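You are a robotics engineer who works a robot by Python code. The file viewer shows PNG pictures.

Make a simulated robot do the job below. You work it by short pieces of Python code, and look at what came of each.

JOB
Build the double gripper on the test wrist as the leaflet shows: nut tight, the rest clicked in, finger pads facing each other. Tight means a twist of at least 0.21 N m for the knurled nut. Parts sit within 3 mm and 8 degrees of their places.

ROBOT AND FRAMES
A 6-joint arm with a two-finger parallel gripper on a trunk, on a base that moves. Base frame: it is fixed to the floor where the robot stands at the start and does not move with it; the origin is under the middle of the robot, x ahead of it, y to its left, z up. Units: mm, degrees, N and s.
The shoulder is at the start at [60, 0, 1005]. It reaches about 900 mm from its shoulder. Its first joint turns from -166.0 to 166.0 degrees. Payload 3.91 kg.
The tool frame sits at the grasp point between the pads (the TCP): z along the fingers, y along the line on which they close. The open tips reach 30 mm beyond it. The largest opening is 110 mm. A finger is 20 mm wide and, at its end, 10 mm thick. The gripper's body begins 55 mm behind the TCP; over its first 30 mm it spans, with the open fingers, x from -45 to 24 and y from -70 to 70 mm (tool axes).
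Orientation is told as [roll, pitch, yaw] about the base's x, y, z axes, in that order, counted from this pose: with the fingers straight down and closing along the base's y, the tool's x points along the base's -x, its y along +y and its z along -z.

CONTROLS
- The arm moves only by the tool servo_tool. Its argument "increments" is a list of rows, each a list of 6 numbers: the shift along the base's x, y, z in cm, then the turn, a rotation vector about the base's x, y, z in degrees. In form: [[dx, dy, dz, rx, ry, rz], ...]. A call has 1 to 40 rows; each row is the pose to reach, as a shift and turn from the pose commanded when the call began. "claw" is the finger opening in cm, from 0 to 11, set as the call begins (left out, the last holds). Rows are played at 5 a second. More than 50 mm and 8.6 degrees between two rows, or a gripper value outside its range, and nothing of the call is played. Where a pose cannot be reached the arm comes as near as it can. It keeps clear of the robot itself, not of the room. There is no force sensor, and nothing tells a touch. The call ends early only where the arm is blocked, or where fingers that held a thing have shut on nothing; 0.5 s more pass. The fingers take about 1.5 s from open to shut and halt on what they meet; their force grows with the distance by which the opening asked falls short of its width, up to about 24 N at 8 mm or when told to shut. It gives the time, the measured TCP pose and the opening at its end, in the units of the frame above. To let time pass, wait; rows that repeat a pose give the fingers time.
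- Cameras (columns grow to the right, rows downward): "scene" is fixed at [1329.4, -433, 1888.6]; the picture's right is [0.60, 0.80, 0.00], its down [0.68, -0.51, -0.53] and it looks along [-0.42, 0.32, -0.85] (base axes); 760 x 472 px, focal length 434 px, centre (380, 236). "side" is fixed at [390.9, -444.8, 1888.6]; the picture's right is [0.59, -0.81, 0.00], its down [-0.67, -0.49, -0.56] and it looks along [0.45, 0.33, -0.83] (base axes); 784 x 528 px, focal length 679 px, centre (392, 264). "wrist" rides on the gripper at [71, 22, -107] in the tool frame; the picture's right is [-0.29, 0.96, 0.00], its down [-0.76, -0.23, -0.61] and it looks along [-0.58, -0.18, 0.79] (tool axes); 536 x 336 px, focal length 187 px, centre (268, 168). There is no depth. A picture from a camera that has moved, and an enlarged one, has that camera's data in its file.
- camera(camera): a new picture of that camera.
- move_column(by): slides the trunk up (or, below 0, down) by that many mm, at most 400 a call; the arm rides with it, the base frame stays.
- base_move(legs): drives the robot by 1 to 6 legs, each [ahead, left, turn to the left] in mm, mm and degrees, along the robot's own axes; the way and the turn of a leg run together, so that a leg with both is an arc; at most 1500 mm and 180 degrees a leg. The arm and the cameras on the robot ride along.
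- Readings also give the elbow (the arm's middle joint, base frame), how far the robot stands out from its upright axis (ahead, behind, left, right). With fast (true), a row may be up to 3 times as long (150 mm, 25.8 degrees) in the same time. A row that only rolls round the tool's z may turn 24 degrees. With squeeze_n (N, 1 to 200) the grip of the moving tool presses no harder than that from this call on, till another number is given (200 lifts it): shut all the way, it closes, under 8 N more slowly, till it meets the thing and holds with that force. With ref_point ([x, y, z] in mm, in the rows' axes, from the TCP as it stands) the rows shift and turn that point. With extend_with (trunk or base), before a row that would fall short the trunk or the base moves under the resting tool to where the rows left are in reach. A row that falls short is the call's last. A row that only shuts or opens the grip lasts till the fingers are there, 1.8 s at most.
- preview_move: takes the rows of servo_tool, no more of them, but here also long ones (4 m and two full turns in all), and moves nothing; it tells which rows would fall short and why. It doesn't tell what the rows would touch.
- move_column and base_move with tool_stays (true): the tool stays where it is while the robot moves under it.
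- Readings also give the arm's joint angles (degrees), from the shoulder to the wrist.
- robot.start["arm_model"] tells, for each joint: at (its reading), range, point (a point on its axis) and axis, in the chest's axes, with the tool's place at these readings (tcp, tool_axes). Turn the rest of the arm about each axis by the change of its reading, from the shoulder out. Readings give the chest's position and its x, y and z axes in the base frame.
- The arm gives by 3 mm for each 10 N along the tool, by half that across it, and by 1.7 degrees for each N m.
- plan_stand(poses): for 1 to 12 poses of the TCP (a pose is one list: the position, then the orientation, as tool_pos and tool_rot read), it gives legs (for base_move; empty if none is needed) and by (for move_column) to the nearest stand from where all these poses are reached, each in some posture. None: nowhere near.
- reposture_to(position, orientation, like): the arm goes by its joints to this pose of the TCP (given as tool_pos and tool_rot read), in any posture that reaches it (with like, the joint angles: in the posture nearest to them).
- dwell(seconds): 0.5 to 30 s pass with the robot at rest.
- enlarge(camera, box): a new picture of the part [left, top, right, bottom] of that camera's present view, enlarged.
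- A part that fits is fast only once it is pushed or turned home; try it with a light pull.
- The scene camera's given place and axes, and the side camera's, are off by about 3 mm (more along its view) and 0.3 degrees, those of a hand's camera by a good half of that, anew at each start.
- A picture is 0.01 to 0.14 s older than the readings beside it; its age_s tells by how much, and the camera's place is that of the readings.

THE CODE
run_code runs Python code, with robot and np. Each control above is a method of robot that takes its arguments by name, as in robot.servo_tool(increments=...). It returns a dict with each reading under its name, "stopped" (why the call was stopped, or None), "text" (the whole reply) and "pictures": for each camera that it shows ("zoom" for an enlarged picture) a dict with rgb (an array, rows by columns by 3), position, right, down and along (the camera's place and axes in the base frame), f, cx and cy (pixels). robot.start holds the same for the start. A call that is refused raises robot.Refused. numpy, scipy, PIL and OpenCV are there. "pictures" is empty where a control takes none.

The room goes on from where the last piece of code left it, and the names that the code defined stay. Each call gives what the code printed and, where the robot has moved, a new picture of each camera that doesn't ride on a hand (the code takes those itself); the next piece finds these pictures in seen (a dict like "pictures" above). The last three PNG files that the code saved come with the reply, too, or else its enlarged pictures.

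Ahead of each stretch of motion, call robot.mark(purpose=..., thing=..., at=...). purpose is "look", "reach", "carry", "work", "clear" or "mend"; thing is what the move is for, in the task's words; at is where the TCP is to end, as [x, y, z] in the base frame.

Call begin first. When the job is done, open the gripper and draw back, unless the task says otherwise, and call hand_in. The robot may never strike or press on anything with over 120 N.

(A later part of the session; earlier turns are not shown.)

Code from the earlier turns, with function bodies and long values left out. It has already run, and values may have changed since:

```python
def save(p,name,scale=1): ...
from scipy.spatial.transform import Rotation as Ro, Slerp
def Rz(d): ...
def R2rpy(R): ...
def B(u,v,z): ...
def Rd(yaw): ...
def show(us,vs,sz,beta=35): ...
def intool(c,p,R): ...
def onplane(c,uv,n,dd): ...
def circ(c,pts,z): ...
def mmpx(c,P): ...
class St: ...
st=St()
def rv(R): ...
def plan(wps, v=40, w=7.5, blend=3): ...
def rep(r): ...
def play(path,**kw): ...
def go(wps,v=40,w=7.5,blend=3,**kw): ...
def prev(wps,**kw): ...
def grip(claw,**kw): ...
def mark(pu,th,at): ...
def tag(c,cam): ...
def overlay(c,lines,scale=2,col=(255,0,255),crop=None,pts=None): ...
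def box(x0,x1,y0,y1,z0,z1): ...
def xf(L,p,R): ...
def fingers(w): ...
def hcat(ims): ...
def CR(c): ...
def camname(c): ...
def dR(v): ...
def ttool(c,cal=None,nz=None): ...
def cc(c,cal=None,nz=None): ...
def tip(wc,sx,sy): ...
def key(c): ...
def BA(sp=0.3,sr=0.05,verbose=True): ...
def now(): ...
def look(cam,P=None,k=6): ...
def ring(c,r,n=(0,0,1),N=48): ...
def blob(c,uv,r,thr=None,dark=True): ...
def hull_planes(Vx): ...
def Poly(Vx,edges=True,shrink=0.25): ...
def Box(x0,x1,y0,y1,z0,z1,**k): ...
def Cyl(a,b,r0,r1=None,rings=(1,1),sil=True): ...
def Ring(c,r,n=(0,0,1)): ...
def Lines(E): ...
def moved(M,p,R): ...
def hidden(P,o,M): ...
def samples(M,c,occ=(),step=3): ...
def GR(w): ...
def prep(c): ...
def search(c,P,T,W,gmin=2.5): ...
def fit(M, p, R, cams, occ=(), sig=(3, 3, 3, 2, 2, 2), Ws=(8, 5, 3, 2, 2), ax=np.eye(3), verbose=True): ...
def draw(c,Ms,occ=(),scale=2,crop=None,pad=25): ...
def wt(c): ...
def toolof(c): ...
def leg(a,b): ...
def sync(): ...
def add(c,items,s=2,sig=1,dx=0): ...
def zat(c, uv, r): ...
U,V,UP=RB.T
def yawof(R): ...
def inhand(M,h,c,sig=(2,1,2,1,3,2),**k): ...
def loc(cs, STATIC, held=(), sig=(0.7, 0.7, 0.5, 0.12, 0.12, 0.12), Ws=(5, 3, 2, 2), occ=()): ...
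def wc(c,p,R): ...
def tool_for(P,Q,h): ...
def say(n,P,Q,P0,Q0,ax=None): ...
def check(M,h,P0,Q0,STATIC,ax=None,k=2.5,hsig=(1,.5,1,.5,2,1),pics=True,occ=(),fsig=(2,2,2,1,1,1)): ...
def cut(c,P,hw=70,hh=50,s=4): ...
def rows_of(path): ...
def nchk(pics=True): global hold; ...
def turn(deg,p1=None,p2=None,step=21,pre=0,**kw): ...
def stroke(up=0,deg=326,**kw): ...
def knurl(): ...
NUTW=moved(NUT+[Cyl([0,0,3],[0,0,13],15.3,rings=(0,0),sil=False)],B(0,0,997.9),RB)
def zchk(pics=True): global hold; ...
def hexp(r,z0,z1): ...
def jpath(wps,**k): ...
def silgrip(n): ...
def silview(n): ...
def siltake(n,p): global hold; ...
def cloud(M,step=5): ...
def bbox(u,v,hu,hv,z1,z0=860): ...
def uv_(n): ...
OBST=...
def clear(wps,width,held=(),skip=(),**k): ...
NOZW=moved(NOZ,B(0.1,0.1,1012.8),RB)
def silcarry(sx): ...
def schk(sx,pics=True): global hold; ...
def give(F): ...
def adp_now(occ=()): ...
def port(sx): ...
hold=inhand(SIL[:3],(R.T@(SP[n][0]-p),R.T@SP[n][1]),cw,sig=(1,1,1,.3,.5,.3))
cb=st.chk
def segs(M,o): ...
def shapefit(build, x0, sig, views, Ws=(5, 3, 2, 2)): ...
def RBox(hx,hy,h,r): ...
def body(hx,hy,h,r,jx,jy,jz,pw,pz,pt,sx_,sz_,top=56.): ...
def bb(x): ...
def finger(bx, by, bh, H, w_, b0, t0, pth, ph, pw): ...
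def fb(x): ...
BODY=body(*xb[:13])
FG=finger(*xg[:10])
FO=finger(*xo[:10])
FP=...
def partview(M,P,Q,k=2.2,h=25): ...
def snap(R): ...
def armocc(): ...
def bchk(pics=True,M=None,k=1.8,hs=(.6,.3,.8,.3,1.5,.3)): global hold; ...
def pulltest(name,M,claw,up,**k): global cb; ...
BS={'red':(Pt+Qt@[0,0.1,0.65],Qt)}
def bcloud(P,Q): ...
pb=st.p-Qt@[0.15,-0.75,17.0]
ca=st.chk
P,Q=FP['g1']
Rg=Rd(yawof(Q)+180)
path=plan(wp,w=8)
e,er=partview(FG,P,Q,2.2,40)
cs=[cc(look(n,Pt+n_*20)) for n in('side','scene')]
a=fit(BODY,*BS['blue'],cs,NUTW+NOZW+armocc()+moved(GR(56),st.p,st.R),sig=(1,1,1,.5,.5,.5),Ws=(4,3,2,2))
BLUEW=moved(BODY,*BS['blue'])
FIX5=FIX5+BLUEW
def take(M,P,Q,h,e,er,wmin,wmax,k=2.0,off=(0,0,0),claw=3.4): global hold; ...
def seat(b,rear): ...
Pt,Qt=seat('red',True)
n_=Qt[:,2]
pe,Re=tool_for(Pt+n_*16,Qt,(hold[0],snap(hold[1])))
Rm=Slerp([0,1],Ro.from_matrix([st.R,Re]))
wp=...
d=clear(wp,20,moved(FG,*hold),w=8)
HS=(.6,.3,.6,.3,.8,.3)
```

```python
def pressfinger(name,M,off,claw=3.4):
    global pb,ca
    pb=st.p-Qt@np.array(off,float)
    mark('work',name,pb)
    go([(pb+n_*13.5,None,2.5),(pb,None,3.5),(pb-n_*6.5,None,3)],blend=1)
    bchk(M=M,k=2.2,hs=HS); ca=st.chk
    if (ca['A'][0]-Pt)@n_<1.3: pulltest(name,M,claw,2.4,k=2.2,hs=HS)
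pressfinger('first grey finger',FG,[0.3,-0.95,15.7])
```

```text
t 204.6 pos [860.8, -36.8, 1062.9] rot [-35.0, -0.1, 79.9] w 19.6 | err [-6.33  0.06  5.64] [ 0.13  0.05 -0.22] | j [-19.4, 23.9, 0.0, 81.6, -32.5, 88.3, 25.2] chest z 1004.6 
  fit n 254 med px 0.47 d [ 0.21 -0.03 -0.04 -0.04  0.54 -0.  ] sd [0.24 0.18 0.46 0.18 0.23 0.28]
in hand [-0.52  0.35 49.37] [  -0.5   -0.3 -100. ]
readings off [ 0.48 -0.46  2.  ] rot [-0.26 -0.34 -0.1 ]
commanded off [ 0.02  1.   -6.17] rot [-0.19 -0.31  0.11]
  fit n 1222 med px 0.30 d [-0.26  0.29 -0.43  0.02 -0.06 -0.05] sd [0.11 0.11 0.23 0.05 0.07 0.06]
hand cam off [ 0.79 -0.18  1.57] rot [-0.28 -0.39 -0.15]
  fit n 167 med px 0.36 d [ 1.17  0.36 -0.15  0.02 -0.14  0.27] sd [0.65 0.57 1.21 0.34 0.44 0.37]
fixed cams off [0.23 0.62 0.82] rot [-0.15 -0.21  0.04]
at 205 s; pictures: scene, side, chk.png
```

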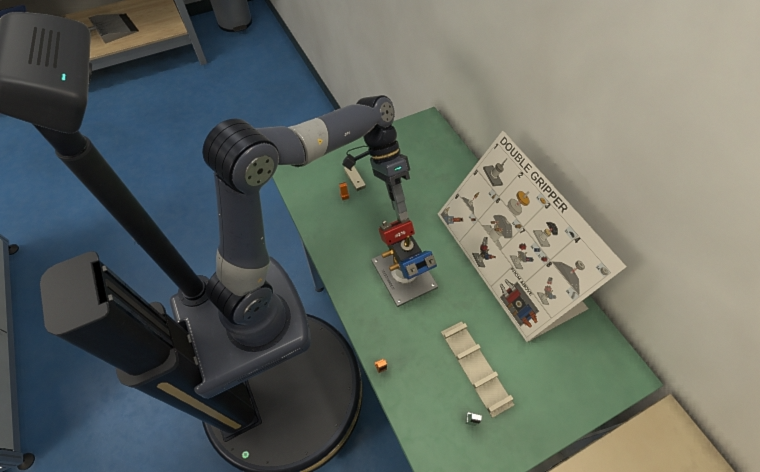

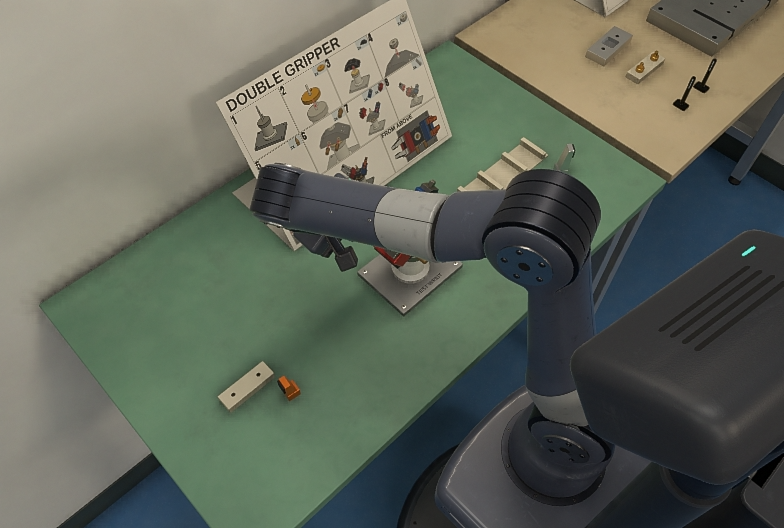

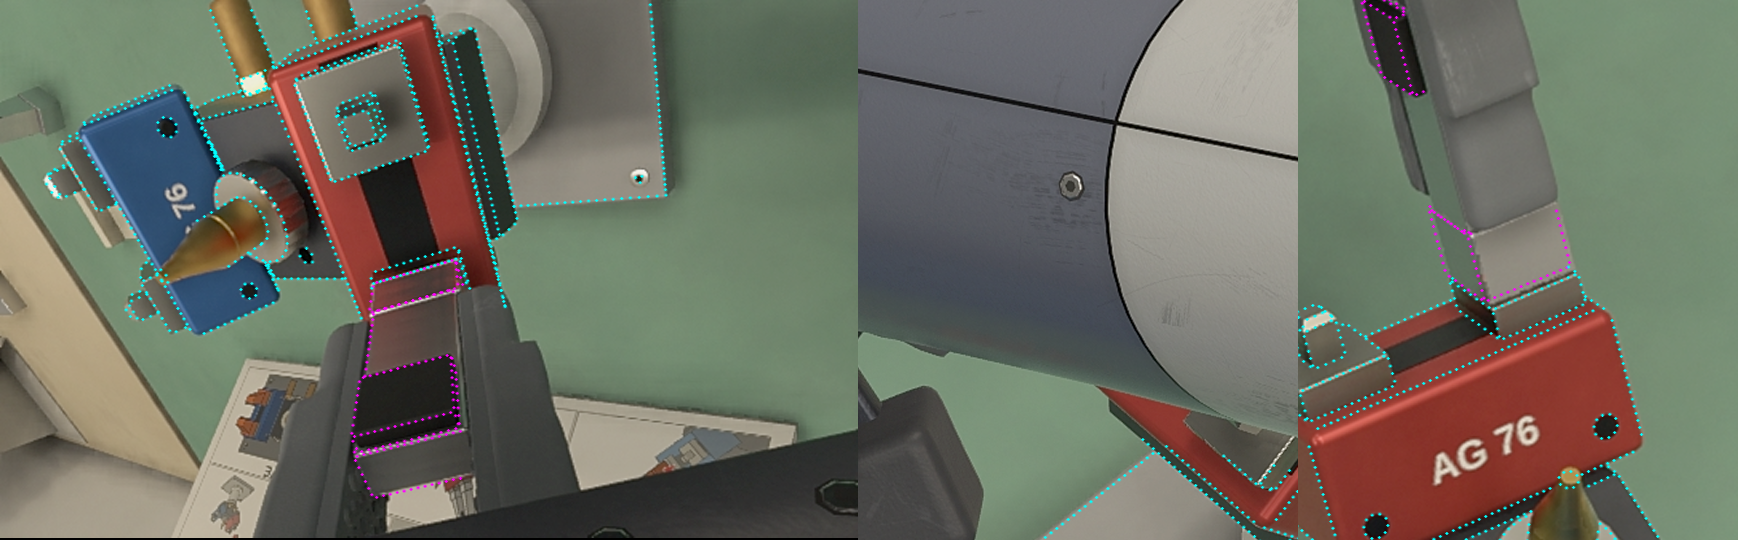

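```python
pulltest('first grey finger',FG,3.4,3.3,k=2.2,hs=HS)
```

```text
t 205.8 pos [862.4, -36.6, 1065.3] rot [-34.7, 0.1, 79.8] w 19.6 | err [ 0.82 -0.71  0.02] [-0.01  0.38 -0.32] | j [-19.5, 23.7, 0.0, 81.2, -32.2, 88.8, 25.0] chest z 1004.2 
  fit n 254 med px 0.34 d [ 0.07 -0.02  0.01  0.01  0.14 -0.01] sd [0.22 0.18 0.47 0.18 0.2  0.28]
in hand [-0.45  0.33 49.38] [  -0.8   -0.3 -100. ]
readings off [0.5  0.66 3.13] rot [-0.49 -0.69 -0.1 ]
commanded off [0.09 1.02 3.62] rot [-0.18 -0.45  0.12]
  fit n 1186 med px 0.31 d [-0.19 -0.42 -0.14  0.02 -0.   -0.  ] sd [0.11 0.11 0.23 0.06 0.07 0.06]
hand cam off [0.7  0.22 2.99] rot [-0.51 -0.7  -0.1 ]
  fit n 167 med px 0.48 d [ 1.07  0.36 -0.01  0.02 -0.18  0.31] sd [0.67 0.57 1.21 0.34 0.44 0.38]
fixed cams off [0.16 1.03 2.41] rot [-0.34 -0.48  0.12]
PULL moved [-0.09  0.4   1.42] [-0.07  0.41  1.59]
at 206 s; pictures: scene, side, b.png
```

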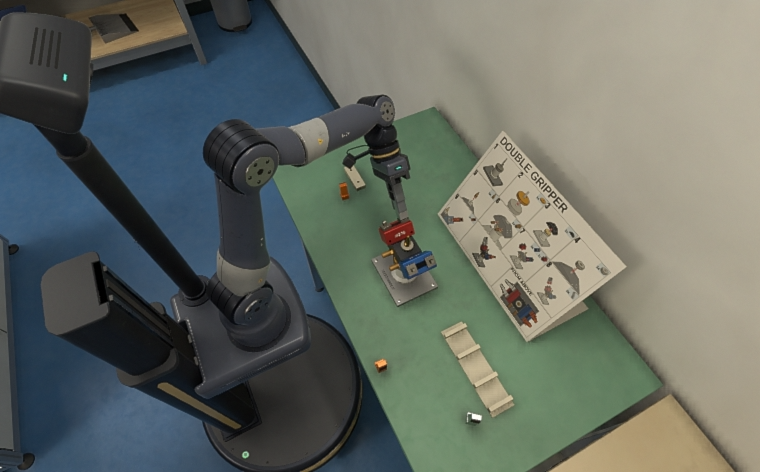

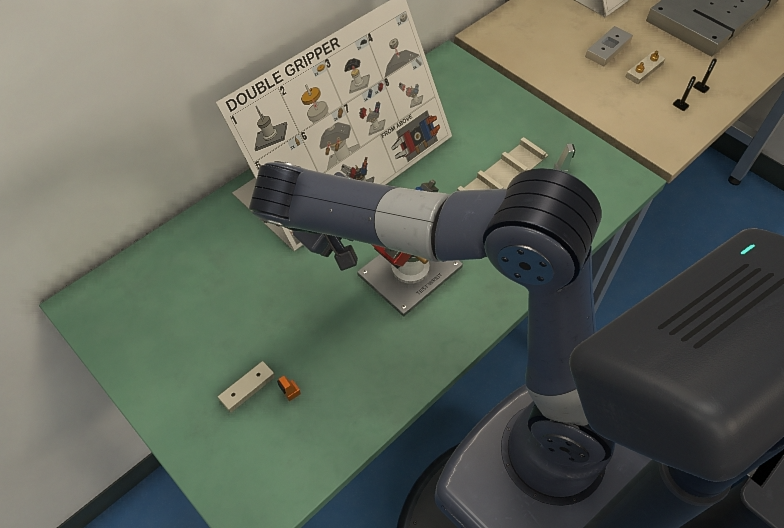

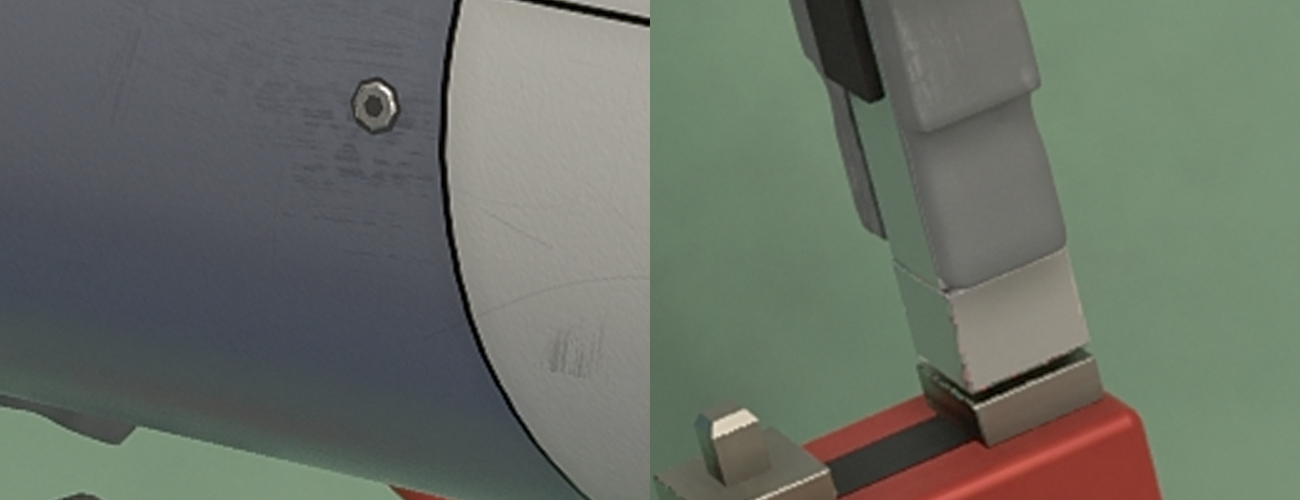

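```python
save(np.vstack([hcat([cut(cc(x['cf'][1]),Pt,60,40,6),cut(wc(x['cw'],x['p'],x['R']),Pt+Qt[:,0]*11,60,40,6)]) for x in(ca,cb)]),'b.png')
for x in (ca,cb):
    cs=[cc(x['cf'][1]),wc(x['cw'],x['p'],x['R'])]
    a=fit(FG,*x['A'],cs,moved(GR(19.6),x['p'],x['R'])+FIX5,sig=(1.5,1.5,1.5,1,1,1),Ws=(4,3,2,2)); say('joint',*a,Pt,Qt)
    b=fit(BODY,*BS['red'],cs,moved(GR(19.6),x['p'],x['R'])+moved(FG,*a)+NOZW+NUTW,sig=(1.5,1.5,1.5,1,1,1),Ws=(4,3,2,2)); say('red',*b,*BS['red'],Qt)
```

```text
fit n 392 med px 0.55 d [ 1.04  0.26 -0.48 -0.34 -0.31  0.13] sd [0.23 0.17 0.27 0.33 0.31 0.44]
joint off [0.35 0.34 0.61] rot [ 0.08 -0.55  0.11]
  fit n 912 med px 0.24 d [ 0.13 -0.15  0.31 -0.28 -0.5  -0.01] sd [0.13 0.11 0.11 0.18 0.21 0.14]
red off [0.13 0.31 0.17] rot [ 0.54 -0.16  0.1 ]
  fit n 391 med px 0.49 d [ 0.91  0.28 -0.48 -0.28 -0.22  0.2 ] sd [0.23 0.15 0.25 0.32 0.28 0.44]
joint off [0.26 0.64 2.1 ] rot [-0.24 -0.78  0.19]
  fit n 915 med px 0.25 d [ 0.06 -0.12  0.29 -0.28 -0.41  0.03] sd [0.13 0.11 0.11 0.18 0.21 0.14]
red off [0.11 0.23 0.2 ] rot [ 0.45 -0.15  0.15]
at 206 s; pictures: b.png
```

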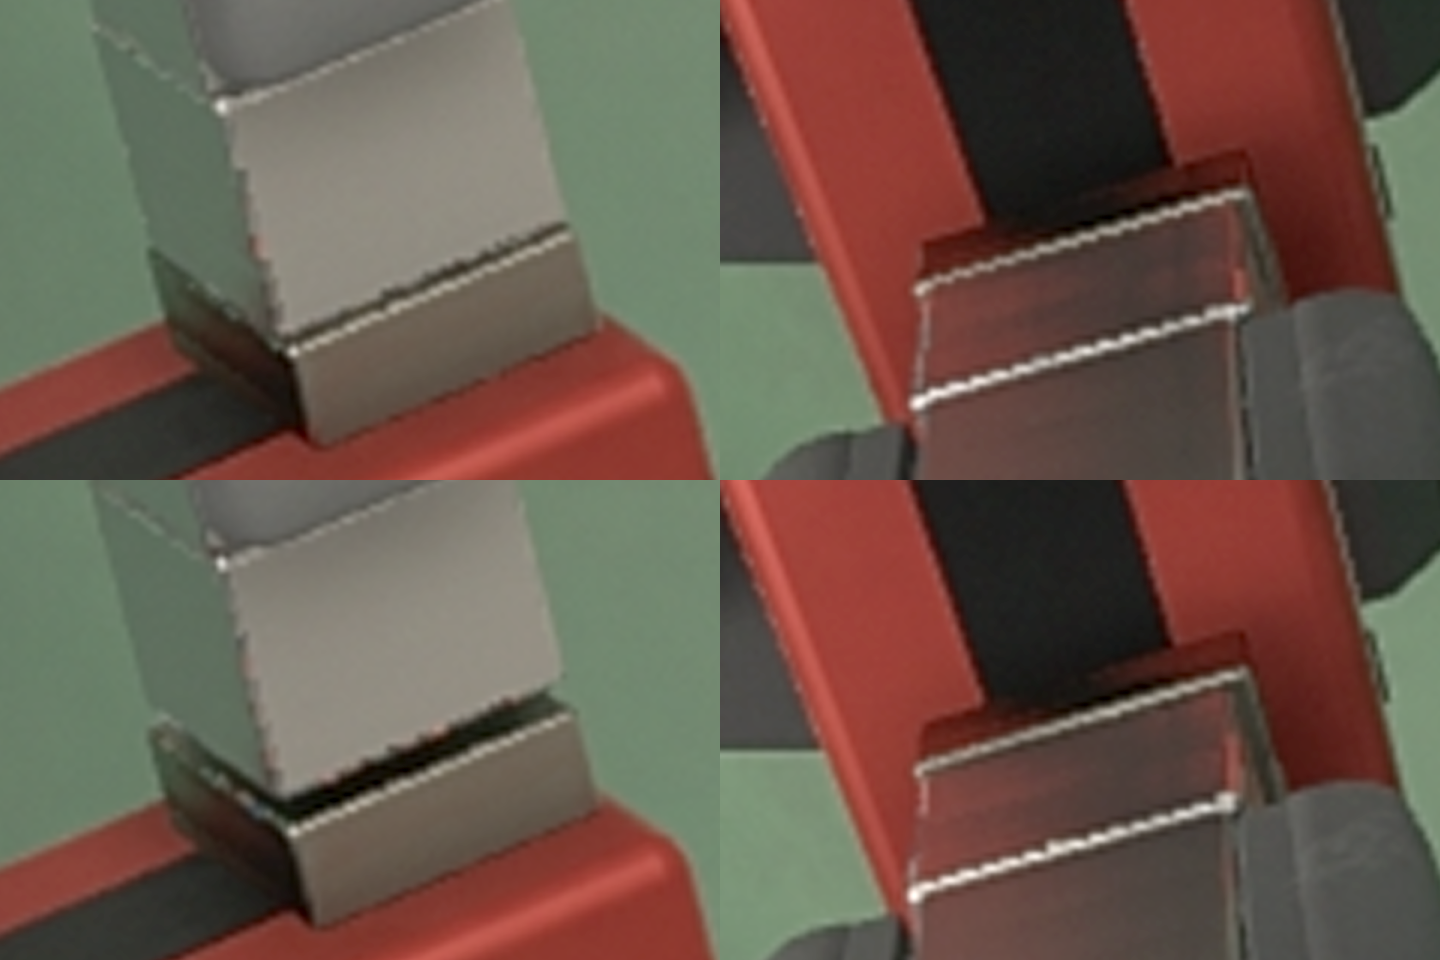

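```python
pb=pb+Qt@[-0.1,-0.45,1.2]   # tool with the finger seated
mark('mend','first grey finger',pb)
go([(pb+n_*14,None,4),(pb+n_*14.2,None,0.3),(pb,None,3.5),(pb-n_*9.5,None,2.5)],blend=1)
bchk(M=FG,k=2.2,hs=HS); ca=st.chk
go([(pb-n_*0.5,None,3),(pb+n_*1.7,None,1)],blend=1)
bchk(False,M=FG,k=2.2,hs=HS); cb=st.chk
print('PULL moved',Qt.T@(cb['A'][0]-ca['A'][0]),Qt.T@(cb['B'][0]-ca['B'][0]))
save(np.vstack([hcat([cut(cc(x['cf'][1]),Pt,60,40,5),cut(wc(x['cw'],x['p'],x['R']),Pt+Qt[:,0]*11,60,40,5)]) for x in(ca,cb)]),'b.png')
```

```text
t 208.5 pos [861.7, -36.2, 1062.8] rot [-35.0, -0.2, 79.8] w 19.9 | err [-6.1   0.68  7.27] [ 0.23  0.03 -0.32] | j [-19.3, 23.8, 0.0, 81.7, -32.6, 88.1, 25.3] chest z 1006.2 
  fit n 262 med px 0.40 d [-0.04 -0.07 -0.1  -0.08  0.22 -0.01] sd [0.24 0.18 0.47 0.18 0.22 0.28]
in hand [-0.49  0.25 49.28] [  -1.2   -0.5 -100. ]
readings off [-0.24 -0.6   1.1 ] rot [-0.32 -0.64 -0.24]
commanded off [-0.05  0.65 -7.88] rot [-0.26 -0.66  0.13]
  fit n 1213 med px 0.30 d [-0.97  0.52 -0.15  0.05 -0.04  0.04] sd [0.11 0.11 0.23 0.05 0.07 0.06]
hand cam off [ 0.76 -0.13  0.95] rot [-0.37 -0.68 -0.2 ]
  fit n 166 med px 0.45 d [ 0.66  0.41  0.12  0.16 -0.22  0.38] sd [0.66 0.57 1.21 0.34 0.44 0.38]
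fixed cams off [0.25 0.42 0.71] rot [-0.18 -0.3  -0.  ]
t 210.1 pos [860.7, -35.6, 1066.3] rot [-34.8, 0.2, 79.9] w 19.6 | err [-0.76  0.17  1.61] [-0.13  0.3  -0.22] | j [-19.5, 23.8, 0.0, 81.1, -32.3, 88.9, 25.0] chest z 1004.2 
  fit n 241 med px 0.38 d [-0.03 -0.01 -0.07 -0.03  0.06  0.  ] sd [0.24 0.18 0.48 0.19 0.22 0.28]
in hand [-0.51  0.24 49.21] [  -1.3   -0.5 -100. ]
readings off [0.27 0.46 4.75] rot [-0.54 -1.04 -0.01]
commanded off [-0.08  0.66  3.39] rot [-0.29 -0.73  0.13]
  fit n 1187 med px 0.39 d [-0.23 -0.19 -1.27  0.04 -0.04 -0.06] sd [0.12 0.11 0.24 0.06 0.07 0.06]
hand cam off [0.54 0.22 3.48] rot [-0.58 -1.08 -0.07]
  fit n 164 med px 0.47 d [ 1.11  0.31 -0.1   0.16 -0.21  0.33] sd [0.67 0.57 1.21 0.34 0.44 0.39]
fixed cams off [0.04 1.01 2.8 ] rot [-0.4  -0.73  0.09]
PULL moved [-0.22  0.35  2.53] [-0.21  0.6   2.09]
at 210 s; pictures: scene, side, chk.png, b.png
```

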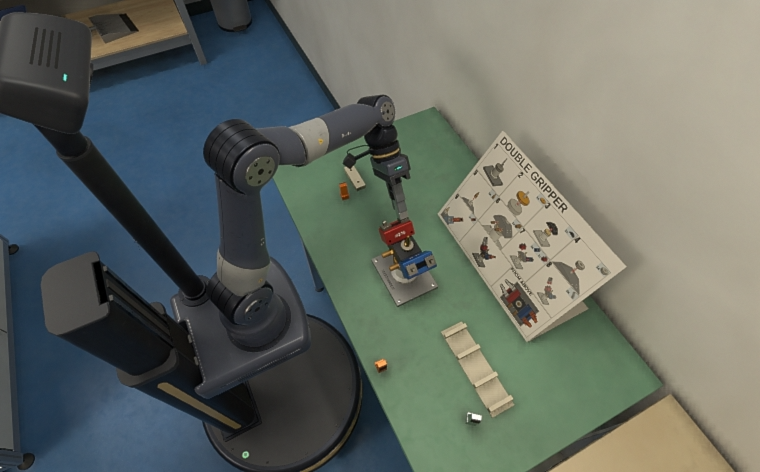

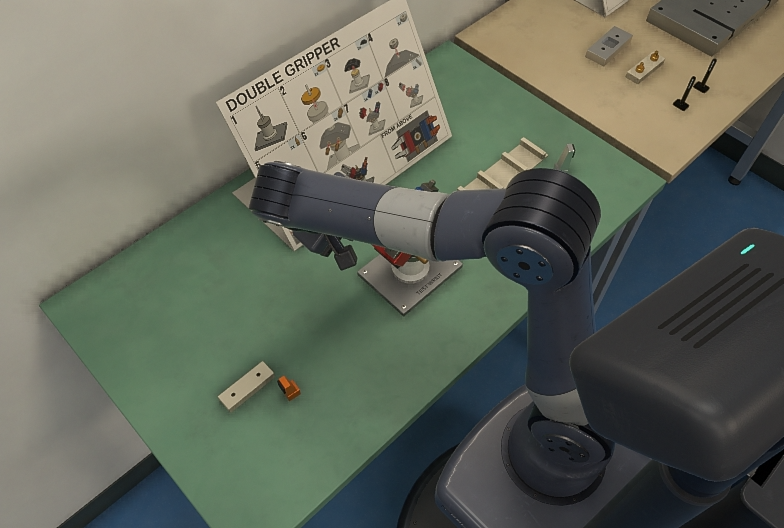

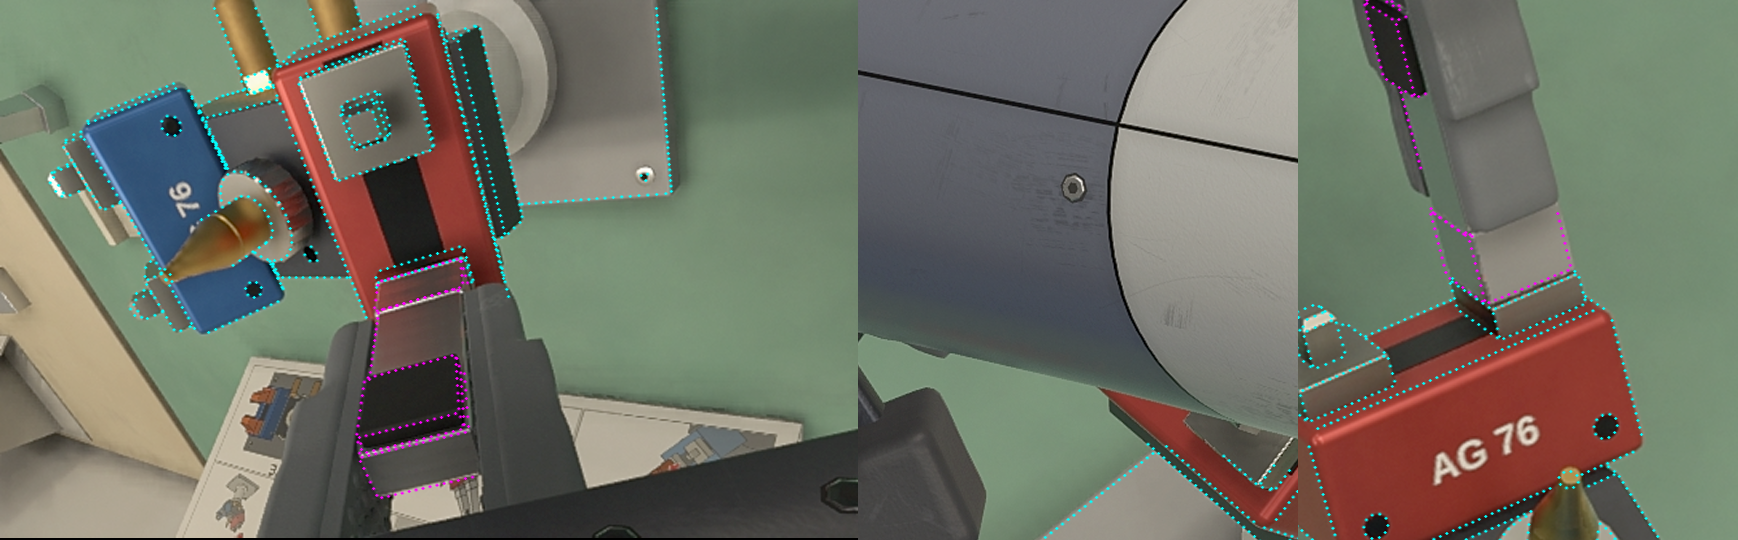

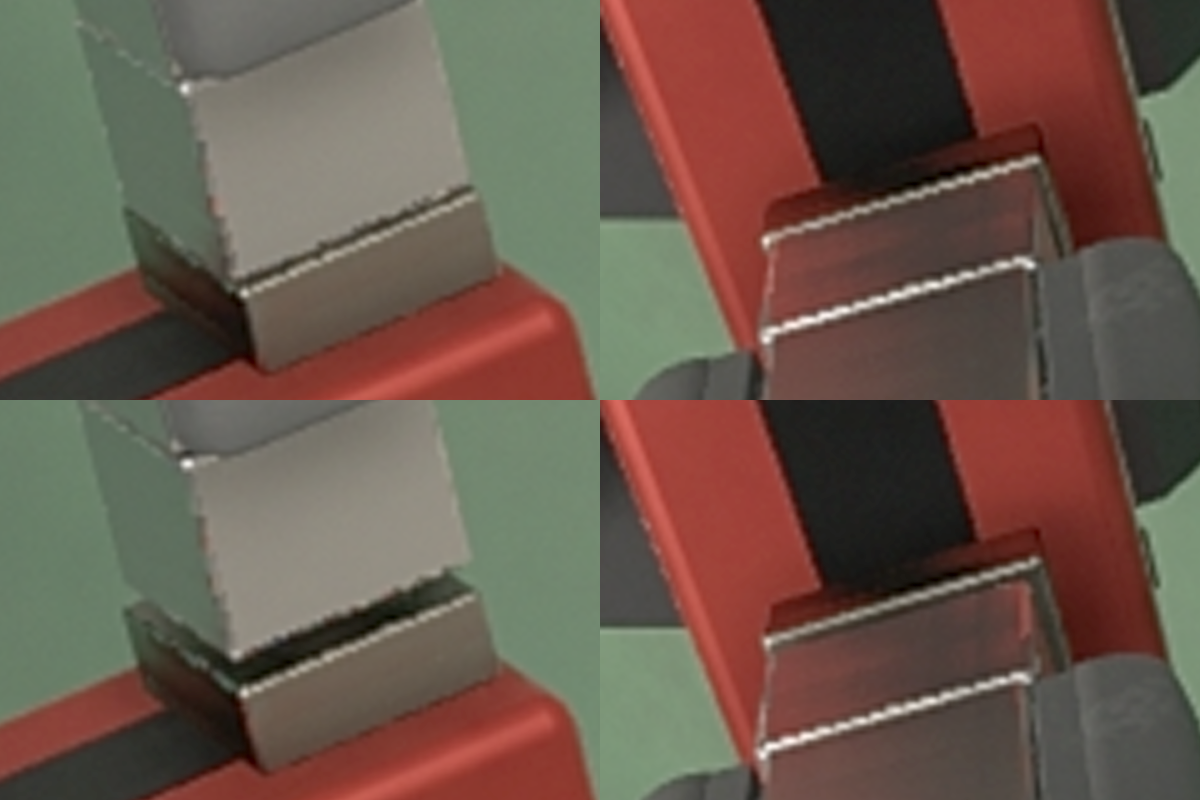

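```python
Rc=dR(Qt@[0.2,0.4,0]); pb=Pt+Rc@(pb-n_*0.7-Pt)+Qt@[0.15,-0.1,0]; Rn=Rc@st.R   # pb: tool with the finger seated, no load
mark('mend','first grey finger',pb)
go([(pb+n_*16,Rn,4),(pb+n_*16.2,None,0.3),(pb,None,3.5),(pb-n_*9,None,2.5)],blend=1)
bchk(False,M=FG,k=2.2,hs=HS); ca=st.chk
go([(pb-n_*1,None,3),(pb+n_*1.1,None,0.8)],blend=1)
bchk(False,M=FG,k=2.2,hs=HS); cb=st.chk
print('PULL moved',Qt.T@(cb['A'][0]-ca['A'][0]),Qt.T@(cb['B'][0]-ca['B'][0]))
save(np.vstack([hcat([cut(cc(x['cf'][1]),Pt,60,40,5),cut(wc(x['cw'],x['p'],x['R']),Pt+Qt[:,0]*11,60,40,5)]) for x in(ca,cb)]),'b.png')
```

```text
t 213.2 pos [862.3, -36.9, 1062.9] rot [-35.0, -0.5, 80.4] w 19.7 | err [-5.31  0.45  7.7 ] [0.24 0.24 0.05] | j [-19.4, 23.6, 0.0, 82.1, -32.8, 87.6, 25.2] chest z 1004.1 
  fit n 246 med px 0.38 d [ 0.21  0.01 -0.06 -0.    0.27  0.01] sd [0.24 0.18 0.48 0.18 0.22 0.28]
in hand [-0.3   0.25 49.15] [  -1.7   -0.5 -100. ]
readings off [0.46 0.58 1.23] rot [-0.28 -0.46  0.09]
commanded off [ 0.29  0.55 -7.95] rot [-0.09 -0.6   0.11]
  fit n 1218 med px 0.29 d [-0.13 -0.57 -0.35  0.06 -0.1  -0.08] sd [0.11 0.11 0.23 0.05 0.07 0.06]
hand cam off [ 0.67 -0.04  0.88] rot [-0.34 -0.56  0.01]
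  fit n 164 med px 0.43 d [ 0.54  0.32  0.15  0.11 -0.2   0.31] sd [0.66 0.57 1.21 0.34 0.44 0.38]
fixed cams off [0.26 0.44 0.72] rot [-0.16 -0.26  0.18]
t 214.7 pos [862.4, -36.8, 1062.9] rot [-35.0, -0.4, 80.4] w 19.6 | err [ 0.51 -0.44 -0.57] [0.14 0.25 0.05] | j [-19.7, 23.6, 0.0, 82.0, -32.8, 87.9, 25.3] chest z 1004.9 
  fit n 242 med px 0.40 d [ 0.09 -0.02 -0.06  0.01  0.18  0.01] sd [0.24 0.18 0.49 0.19 0.23 0.28]
in hand [-0.21  0.22 49.09] [  -2.1   -0.5 -100. ]
readings off [0.49 0.66 1.22] rot [-0.27 -0.71  0.11]
commanded off [0.38 0.57 2.21] rot [-0.08 -0.78  0.1 ]
  fit n 1225 med px 0.30 d [-0.1  -0.66 -0.47  0.06 -0.06 -0.08] sd [0.11 0.11 0.23 0.05 0.07 0.06]
hand cam off [ 0.64 -0.05  0.74] rot [-0.33 -0.77  0.04]
  fit n 165 med px 0.35 d [ 0.45  0.31  0.18  0.15 -0.21  0.32] sd [0.66 0.57 1.21 0.34 0.44 0.38]
fixed cams off [0.26 0.38 0.67] rot [-0.15 -0.43  0.19]
PULL moved [-0.03 -0.01 -0.13] [-0.   -0.07 -0.06]
at 215 s; pictures: scene, side, b.png
```

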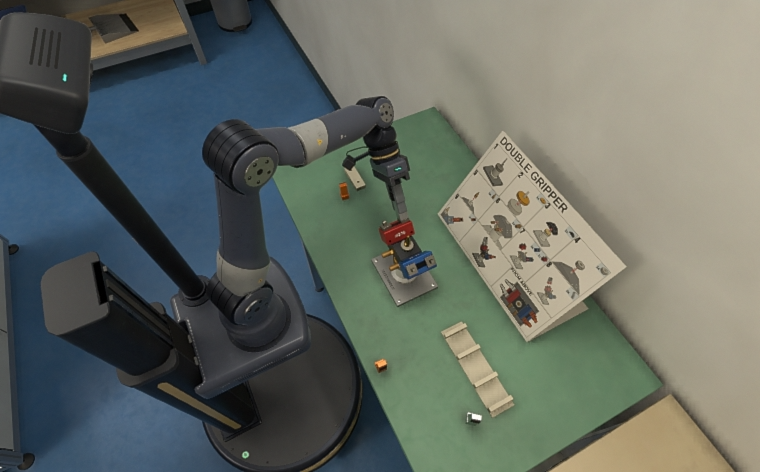

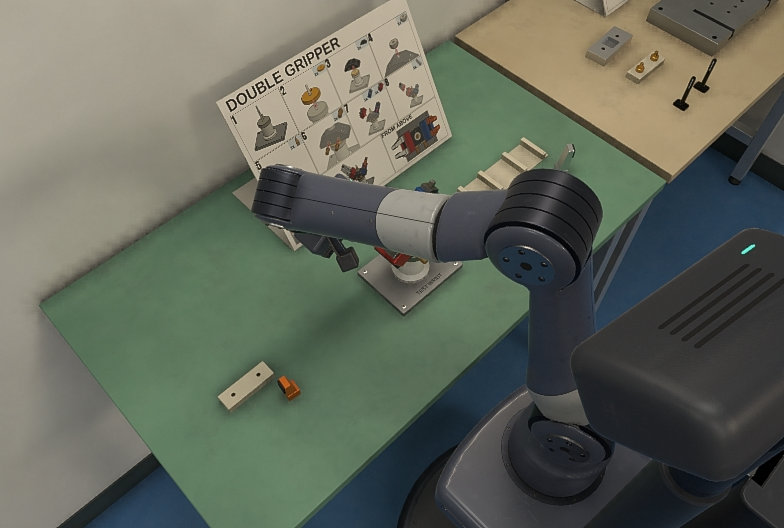

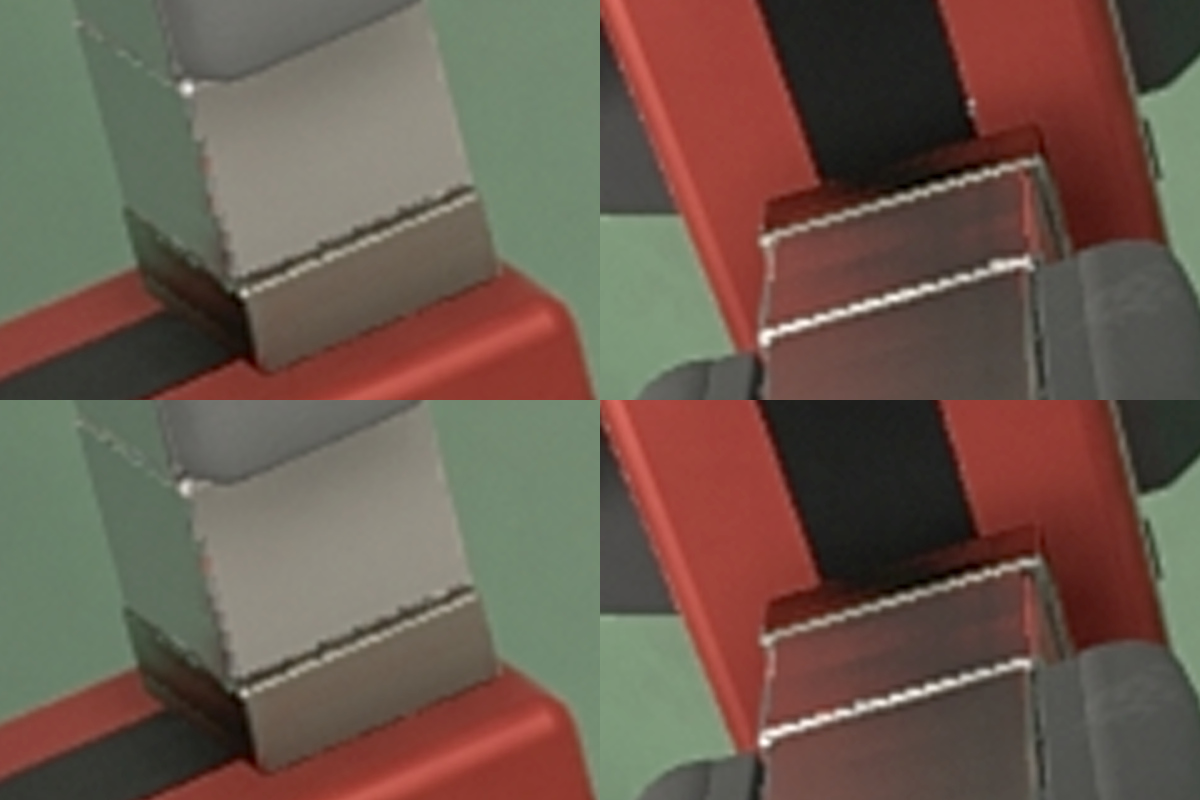

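```python
def release(name,M,claw=3.4):
    mark('clear',name,st.p+n_*70); grip(claw)
    cw=look('wrist',Pt,2.2); p,R=loc([cw],FIX5,occ=moved(M,*cb['A'])); print('hand sprang by',Qt.T@(p-cb['p']))
    cs=[cc(look(n,Pt)) for n in('side','scene')]; G=moved(GR(claw*10),p,R)+FIX5+armocc()
    a=fit(M,*cb['A'],cs+[wc(cw,p,R)],G,sig=(1.5,1.5,1.5,1.5,1.5,1.5),Ws=(5,3,2,2)); say('released',*a,Pt,Qt)
    save(hcat([cut(c,Pt,60,45,4) for c in cs]+[cut(wc(cw,p,R),Pt+n_*20,120,90,2)]),'b.png'); return a
a=release('first grey finger',FG)
```

```text
t 215.3 pos [861.9, -35.0, 1063.9] rot [-35.0, -0.4, 80.4] w 34.7 | err [0.01 1.36 0.43] [0.14 0.25 0.05] | j [-19.6, 23.5, 0.0, 81.8, -32.8, 88.1, 25.1] chest z 1005.0 
  fit n 1102 med px 0.33 d [-1.11  0.56 -0.23  0.05 -0.08 -0.01] sd [0.11 0.11 0.23 0.06 0.07 0.07]
hand sprang by [-0.34  1.23  1.57]
  fit n 590 med px 0.63 d [ 0.23  0.5  -0.18 -0.34 -0.59  1.09] sd [0.16 0.15 0.18 0.29 0.2  0.37]
released off [ 0.1  -0.04  0.51] rot [ 0.31 -0.34  1.06]
at 215 s; pictures: scene, side, b.png
```

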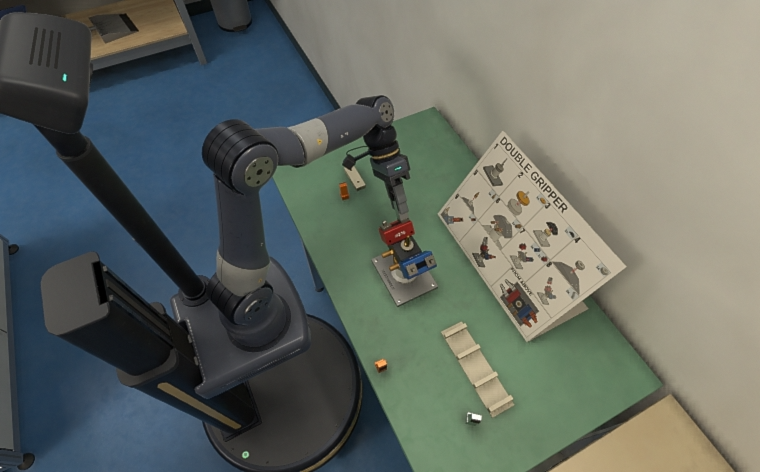

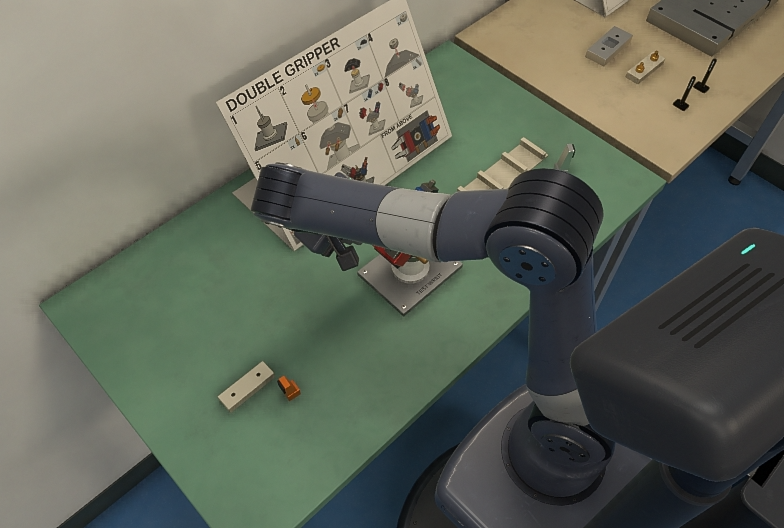

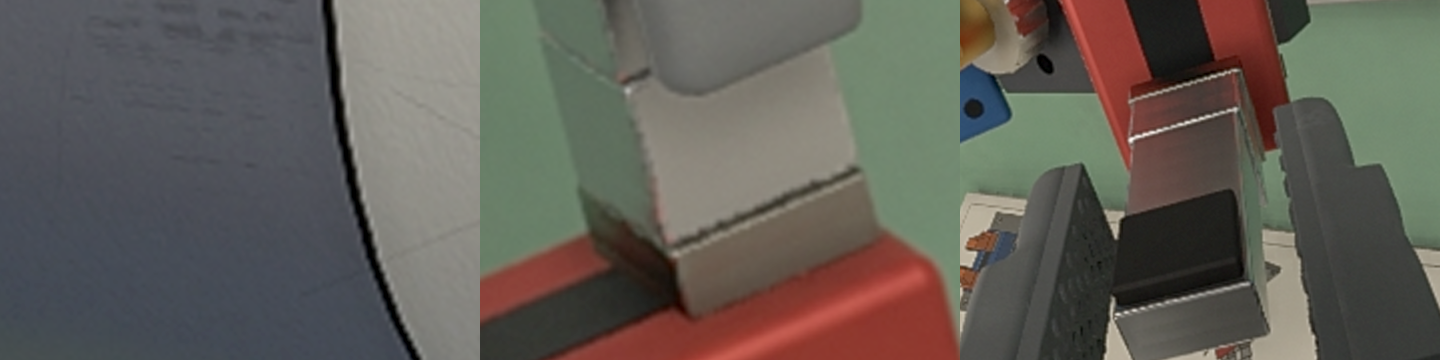

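```python
FS={}
def placed(f,M):
    global FIX5
    FS[f]=(Pt+n_*0.5,Qt); OBST[f+'P']=cloud(moved(M,*FS[f]),3)
    FIX5=FIX5+[dict(s,E=[]) for s in moved(M,*FS[f])]
placed('g1',FG)
P,Q=FP['g2']; Rg=Rd(yawof(Q))
Rm=Slerp([0,1],Ro.from_matrix([st.R,Rg]))
wp=[(st.p+n_*80,None,20),(B(-70,15,1165),Rm(.15).as_matrix()),(B(200,-20,1120),Rm(.65).as_matrix()),(P+UP*155,Rg),(P+UP*112,Rg,22)]
jpath(wp,w=8); d=clear(wp,34,w=8); prev(wp,w=8); assert d>3
mark('reach','second grey finger',P+UP*51); go(wp,w=8)
e,er=partview(FG,P,Q,2.6,40)
cs=[cc(look(n,Pt+n_*20)) for n in('side','scene')]
a=fit(FG,*FS['g1'],cs,NUTW+NOZW+armocc(),sig=(1,1,1,1.5,1.5,1.5),Ws=(4,3,2,2)); say('g1',*a,Pt,Qt)
save(hcat([draw(c,[moved(FG,*a)],NUTW+NOZW,2,True,80) for c in cs]),'b.png')
```

```text
rows 26 min [-24.  18.  54. -33.  78.  24.] max [ 52.  46.  81.   0. 103.  77.] step [5. 4. 3. 3. 3. 4.]
clear {'adapter': 68, 'nozzle': 37, 'g2': 11, 'redP': 13, 'blueP': 47, 'g1P': 6}
26 every row is in reach
t 221.6 pos [1321.8, -179.5, 972.6] rot [-0.2, 0.2, -48.3] w 34.7 | err [0.33 0.49 0.3 ] [0.02 0.28 0.06] | j [52.6, 46.1, 0.0, 56.2, 0.2, 77.9, 76.3] chest z 1005.8 
tool by cam [1321.35 -179.79  972.17] [ -0.23   0.26 -48.31] err [-0.11  0.2  -0.13] [0.04 0.34 0.05]
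  fit n 259 med px 0.49 d [ 0.82  1.2  -0.18 -0.02  0.03  0.05] sd [0.32 0.19 0.55 0.11 0.11 0.35]
tool by part [-0.47 -1.22 -0.31] [0.01 0.34 0.1 ]
  fit n 767 med px 0.44 d [ 0.16  0.    0.21 -0.35 -0.18  0.22] sd [0.11 0.11 0.15 0.21 0.14 0.27]
g1 off [-0.03  0.25  0.58] rot [ 0.24 -0.13  0.36]
at 222 s; pictures: scene, side, a.png, b.png
```

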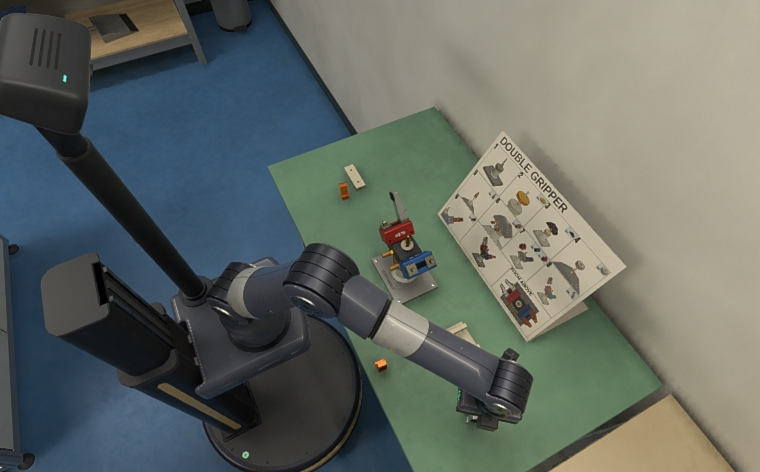

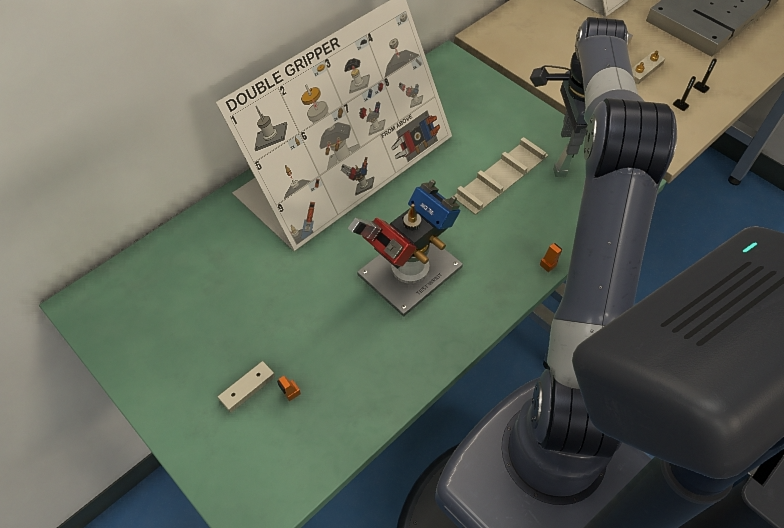

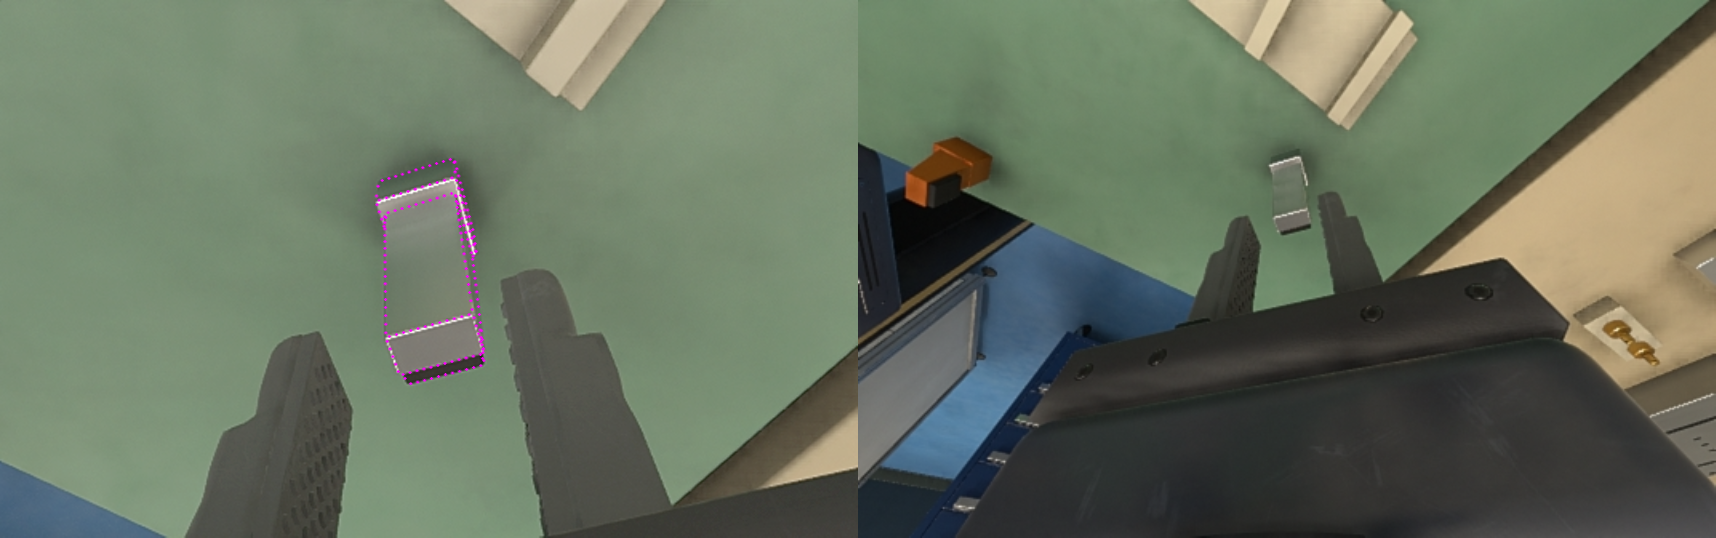

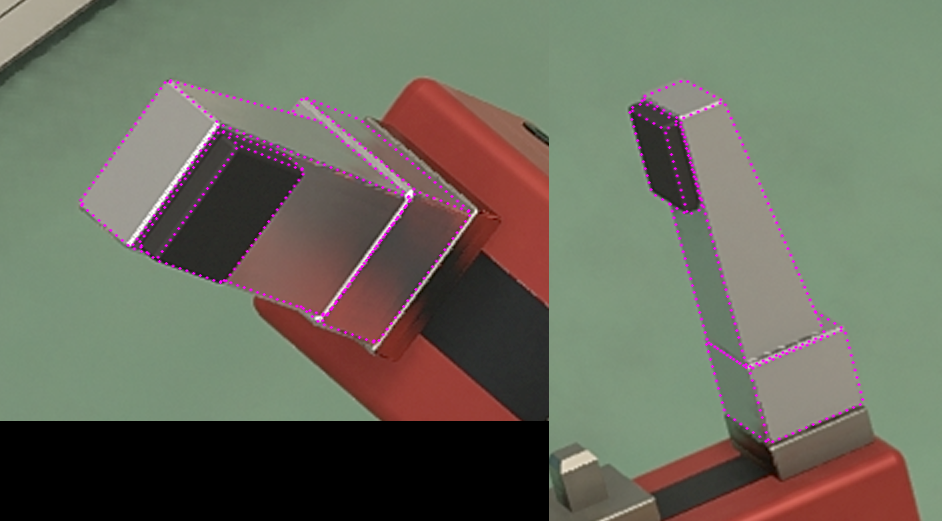

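```python
take(FG,P,Q,51,e,er,16,22,3,off=(1,0,0))
del OBST['g2']
Pt,Qt=seat('red',False); n_=Qt[:,2]
pe,Re=tool_for(Pt+n_*16,Qt,(hold[0],snap(hold[1]))); print(R2rpy(Re))
Rm=Slerp([0,1],Ro.from_matrix([st.R,Re]))
wp=[(st.p+UP*50,None,20),(B(170,-85,1100),Rm(.35).as_matrix()),(B(-50,-70,1150),Rm(.8).as_matrix()),(pe+n_*35-V*8,Re),(pe,Re,13)]
jpath(wp,w=8); d=clear(wp,20,moved(FG,*hold),w=8); prev(wp,w=8); assert d>3
mark('carry','second grey finger',pe-n_*16); go(wp,w=8)
HS=(.4,.3,.4,.15,.25,.2)
bchk(M=FG,k=2.2,hs=HS)
def joint(M):
    x=st.chk; cs=[cc(c) for c in x['cf']]+[wc(x['cw'],x['p'],x['R'])]
    a=fit(M,*x['A'],cs,moved(GR(19.6),x['p'],x['R'])+FIX5+armocc(),sig=(1.5,1.5,1.5,.4,.4,.4),Ws=(4,3,2,2),verbose=False); say('JOINT',*a,Pt,Qt); return Qt.T@(a[0]-Pt)
j=joint(FG)
```

```text
clear {'g2': 4}
t 223.1 pos [1321.9, -178.9, 910.8] rot [0.3, 0.0, -48.3] w 34.7 | err [-0.7   0.62  0.  ] [0.21 0.01 0.14] | j [52.5, 49.8, 0.0, 60.8, -0.1, 69.2, 76.5] chest z 1005.8 
t 223.9 pos [1322.8, -179.8, 911.1] rot [0.2, 0.0, -48.3] w 19.5 | err [ 0.2  -0.28  0.3 ] [0.14 0.09 0.14] | j [52.5, 49.9, 0.0, 60.5, -0.1, 69.4, 76.5] chest z 1005.8 
tool by cam [1322.61 -179.33  910.75] [  0.12   0.03 -48.31] err [ 0.01  0.19 -0.05] [0.1  0.17 0.13]
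  fit n 170 med px 0.45 d [ 0.91  0.2   0.05  0.03 -0.01  0.05] sd [0.23 0.17 0.44 0.21 0.28 0.45]
[ 1.16  0.2  49.9 ] [[-1.0, -0.002, 0.001], [-0.002, 1.0, 0.003], [-0.001, 0.003, -1.0]]
[-35.07   0.02  80.12]
rows 26 min [-25.   7.  59. -32.  70.  28.] max [ 52.  50.  88.  -0. 100.  77.] step [6. 5. 5. 2. 3. 3.]
clear {'adapter': 60, 'nozzle': 43, 'redP': 5, 'blueP': 48, 'g1P': 19}
26 every row is in reach
t 230.0 pos [844.6, -78.6, 1074.7] rot [-34.9, 0.1, 79.9] w 19.5 | err [-0.8   1.48 -0.5 ] [-0.05  0.18 -0.22] | j [-23.0, 17.5, 0.0, 87.6, -31.5, 90.5, 27.9] chest z 1004.1 
  fit n 138 med px 0.39 d [ 0.36 -0.15  0.2  -0.03 -0.15  0.  ] sd [0.21 0.16 0.33 0.13 0.2  0.2 ]
in hand [ 1.51  0.04 50.1 ] [   0.3    0.2 -100. ]
readings off [ 0.65  0.86 16.  ] rot [ 0.06  0.03 -0.24]
commanded off [-0.36 -0.15 15.8 ] rot [-0.11 -0.19 -0.11]
  fit n 889 med px 0.27 d [-0.87  0.3  -0.19  0.01 -0.09 -0.09] sd [0.19 0.19 0.27 0.07 0.07 0.07]
hand cam off [-0.3   0.58 15.81] rot [ 0.07  0.12 -0.33]
  fit n 85 med px 0.50 d [ 0.09  0.06 -0.04 -0.06  0.06  0.04] sd [0.69 0.54 1.25 0.48 0.49 0.46]
fixed cams off [-0.22  0.53 15.73] rot [ 0.12  0.16 -0.25]
JOINT off [-0.26  0.51 15.7 ] rot [ 0.08  0.1  -0.3 ]
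at 230 s; pictures: scene, side, a.png, chk.png
```

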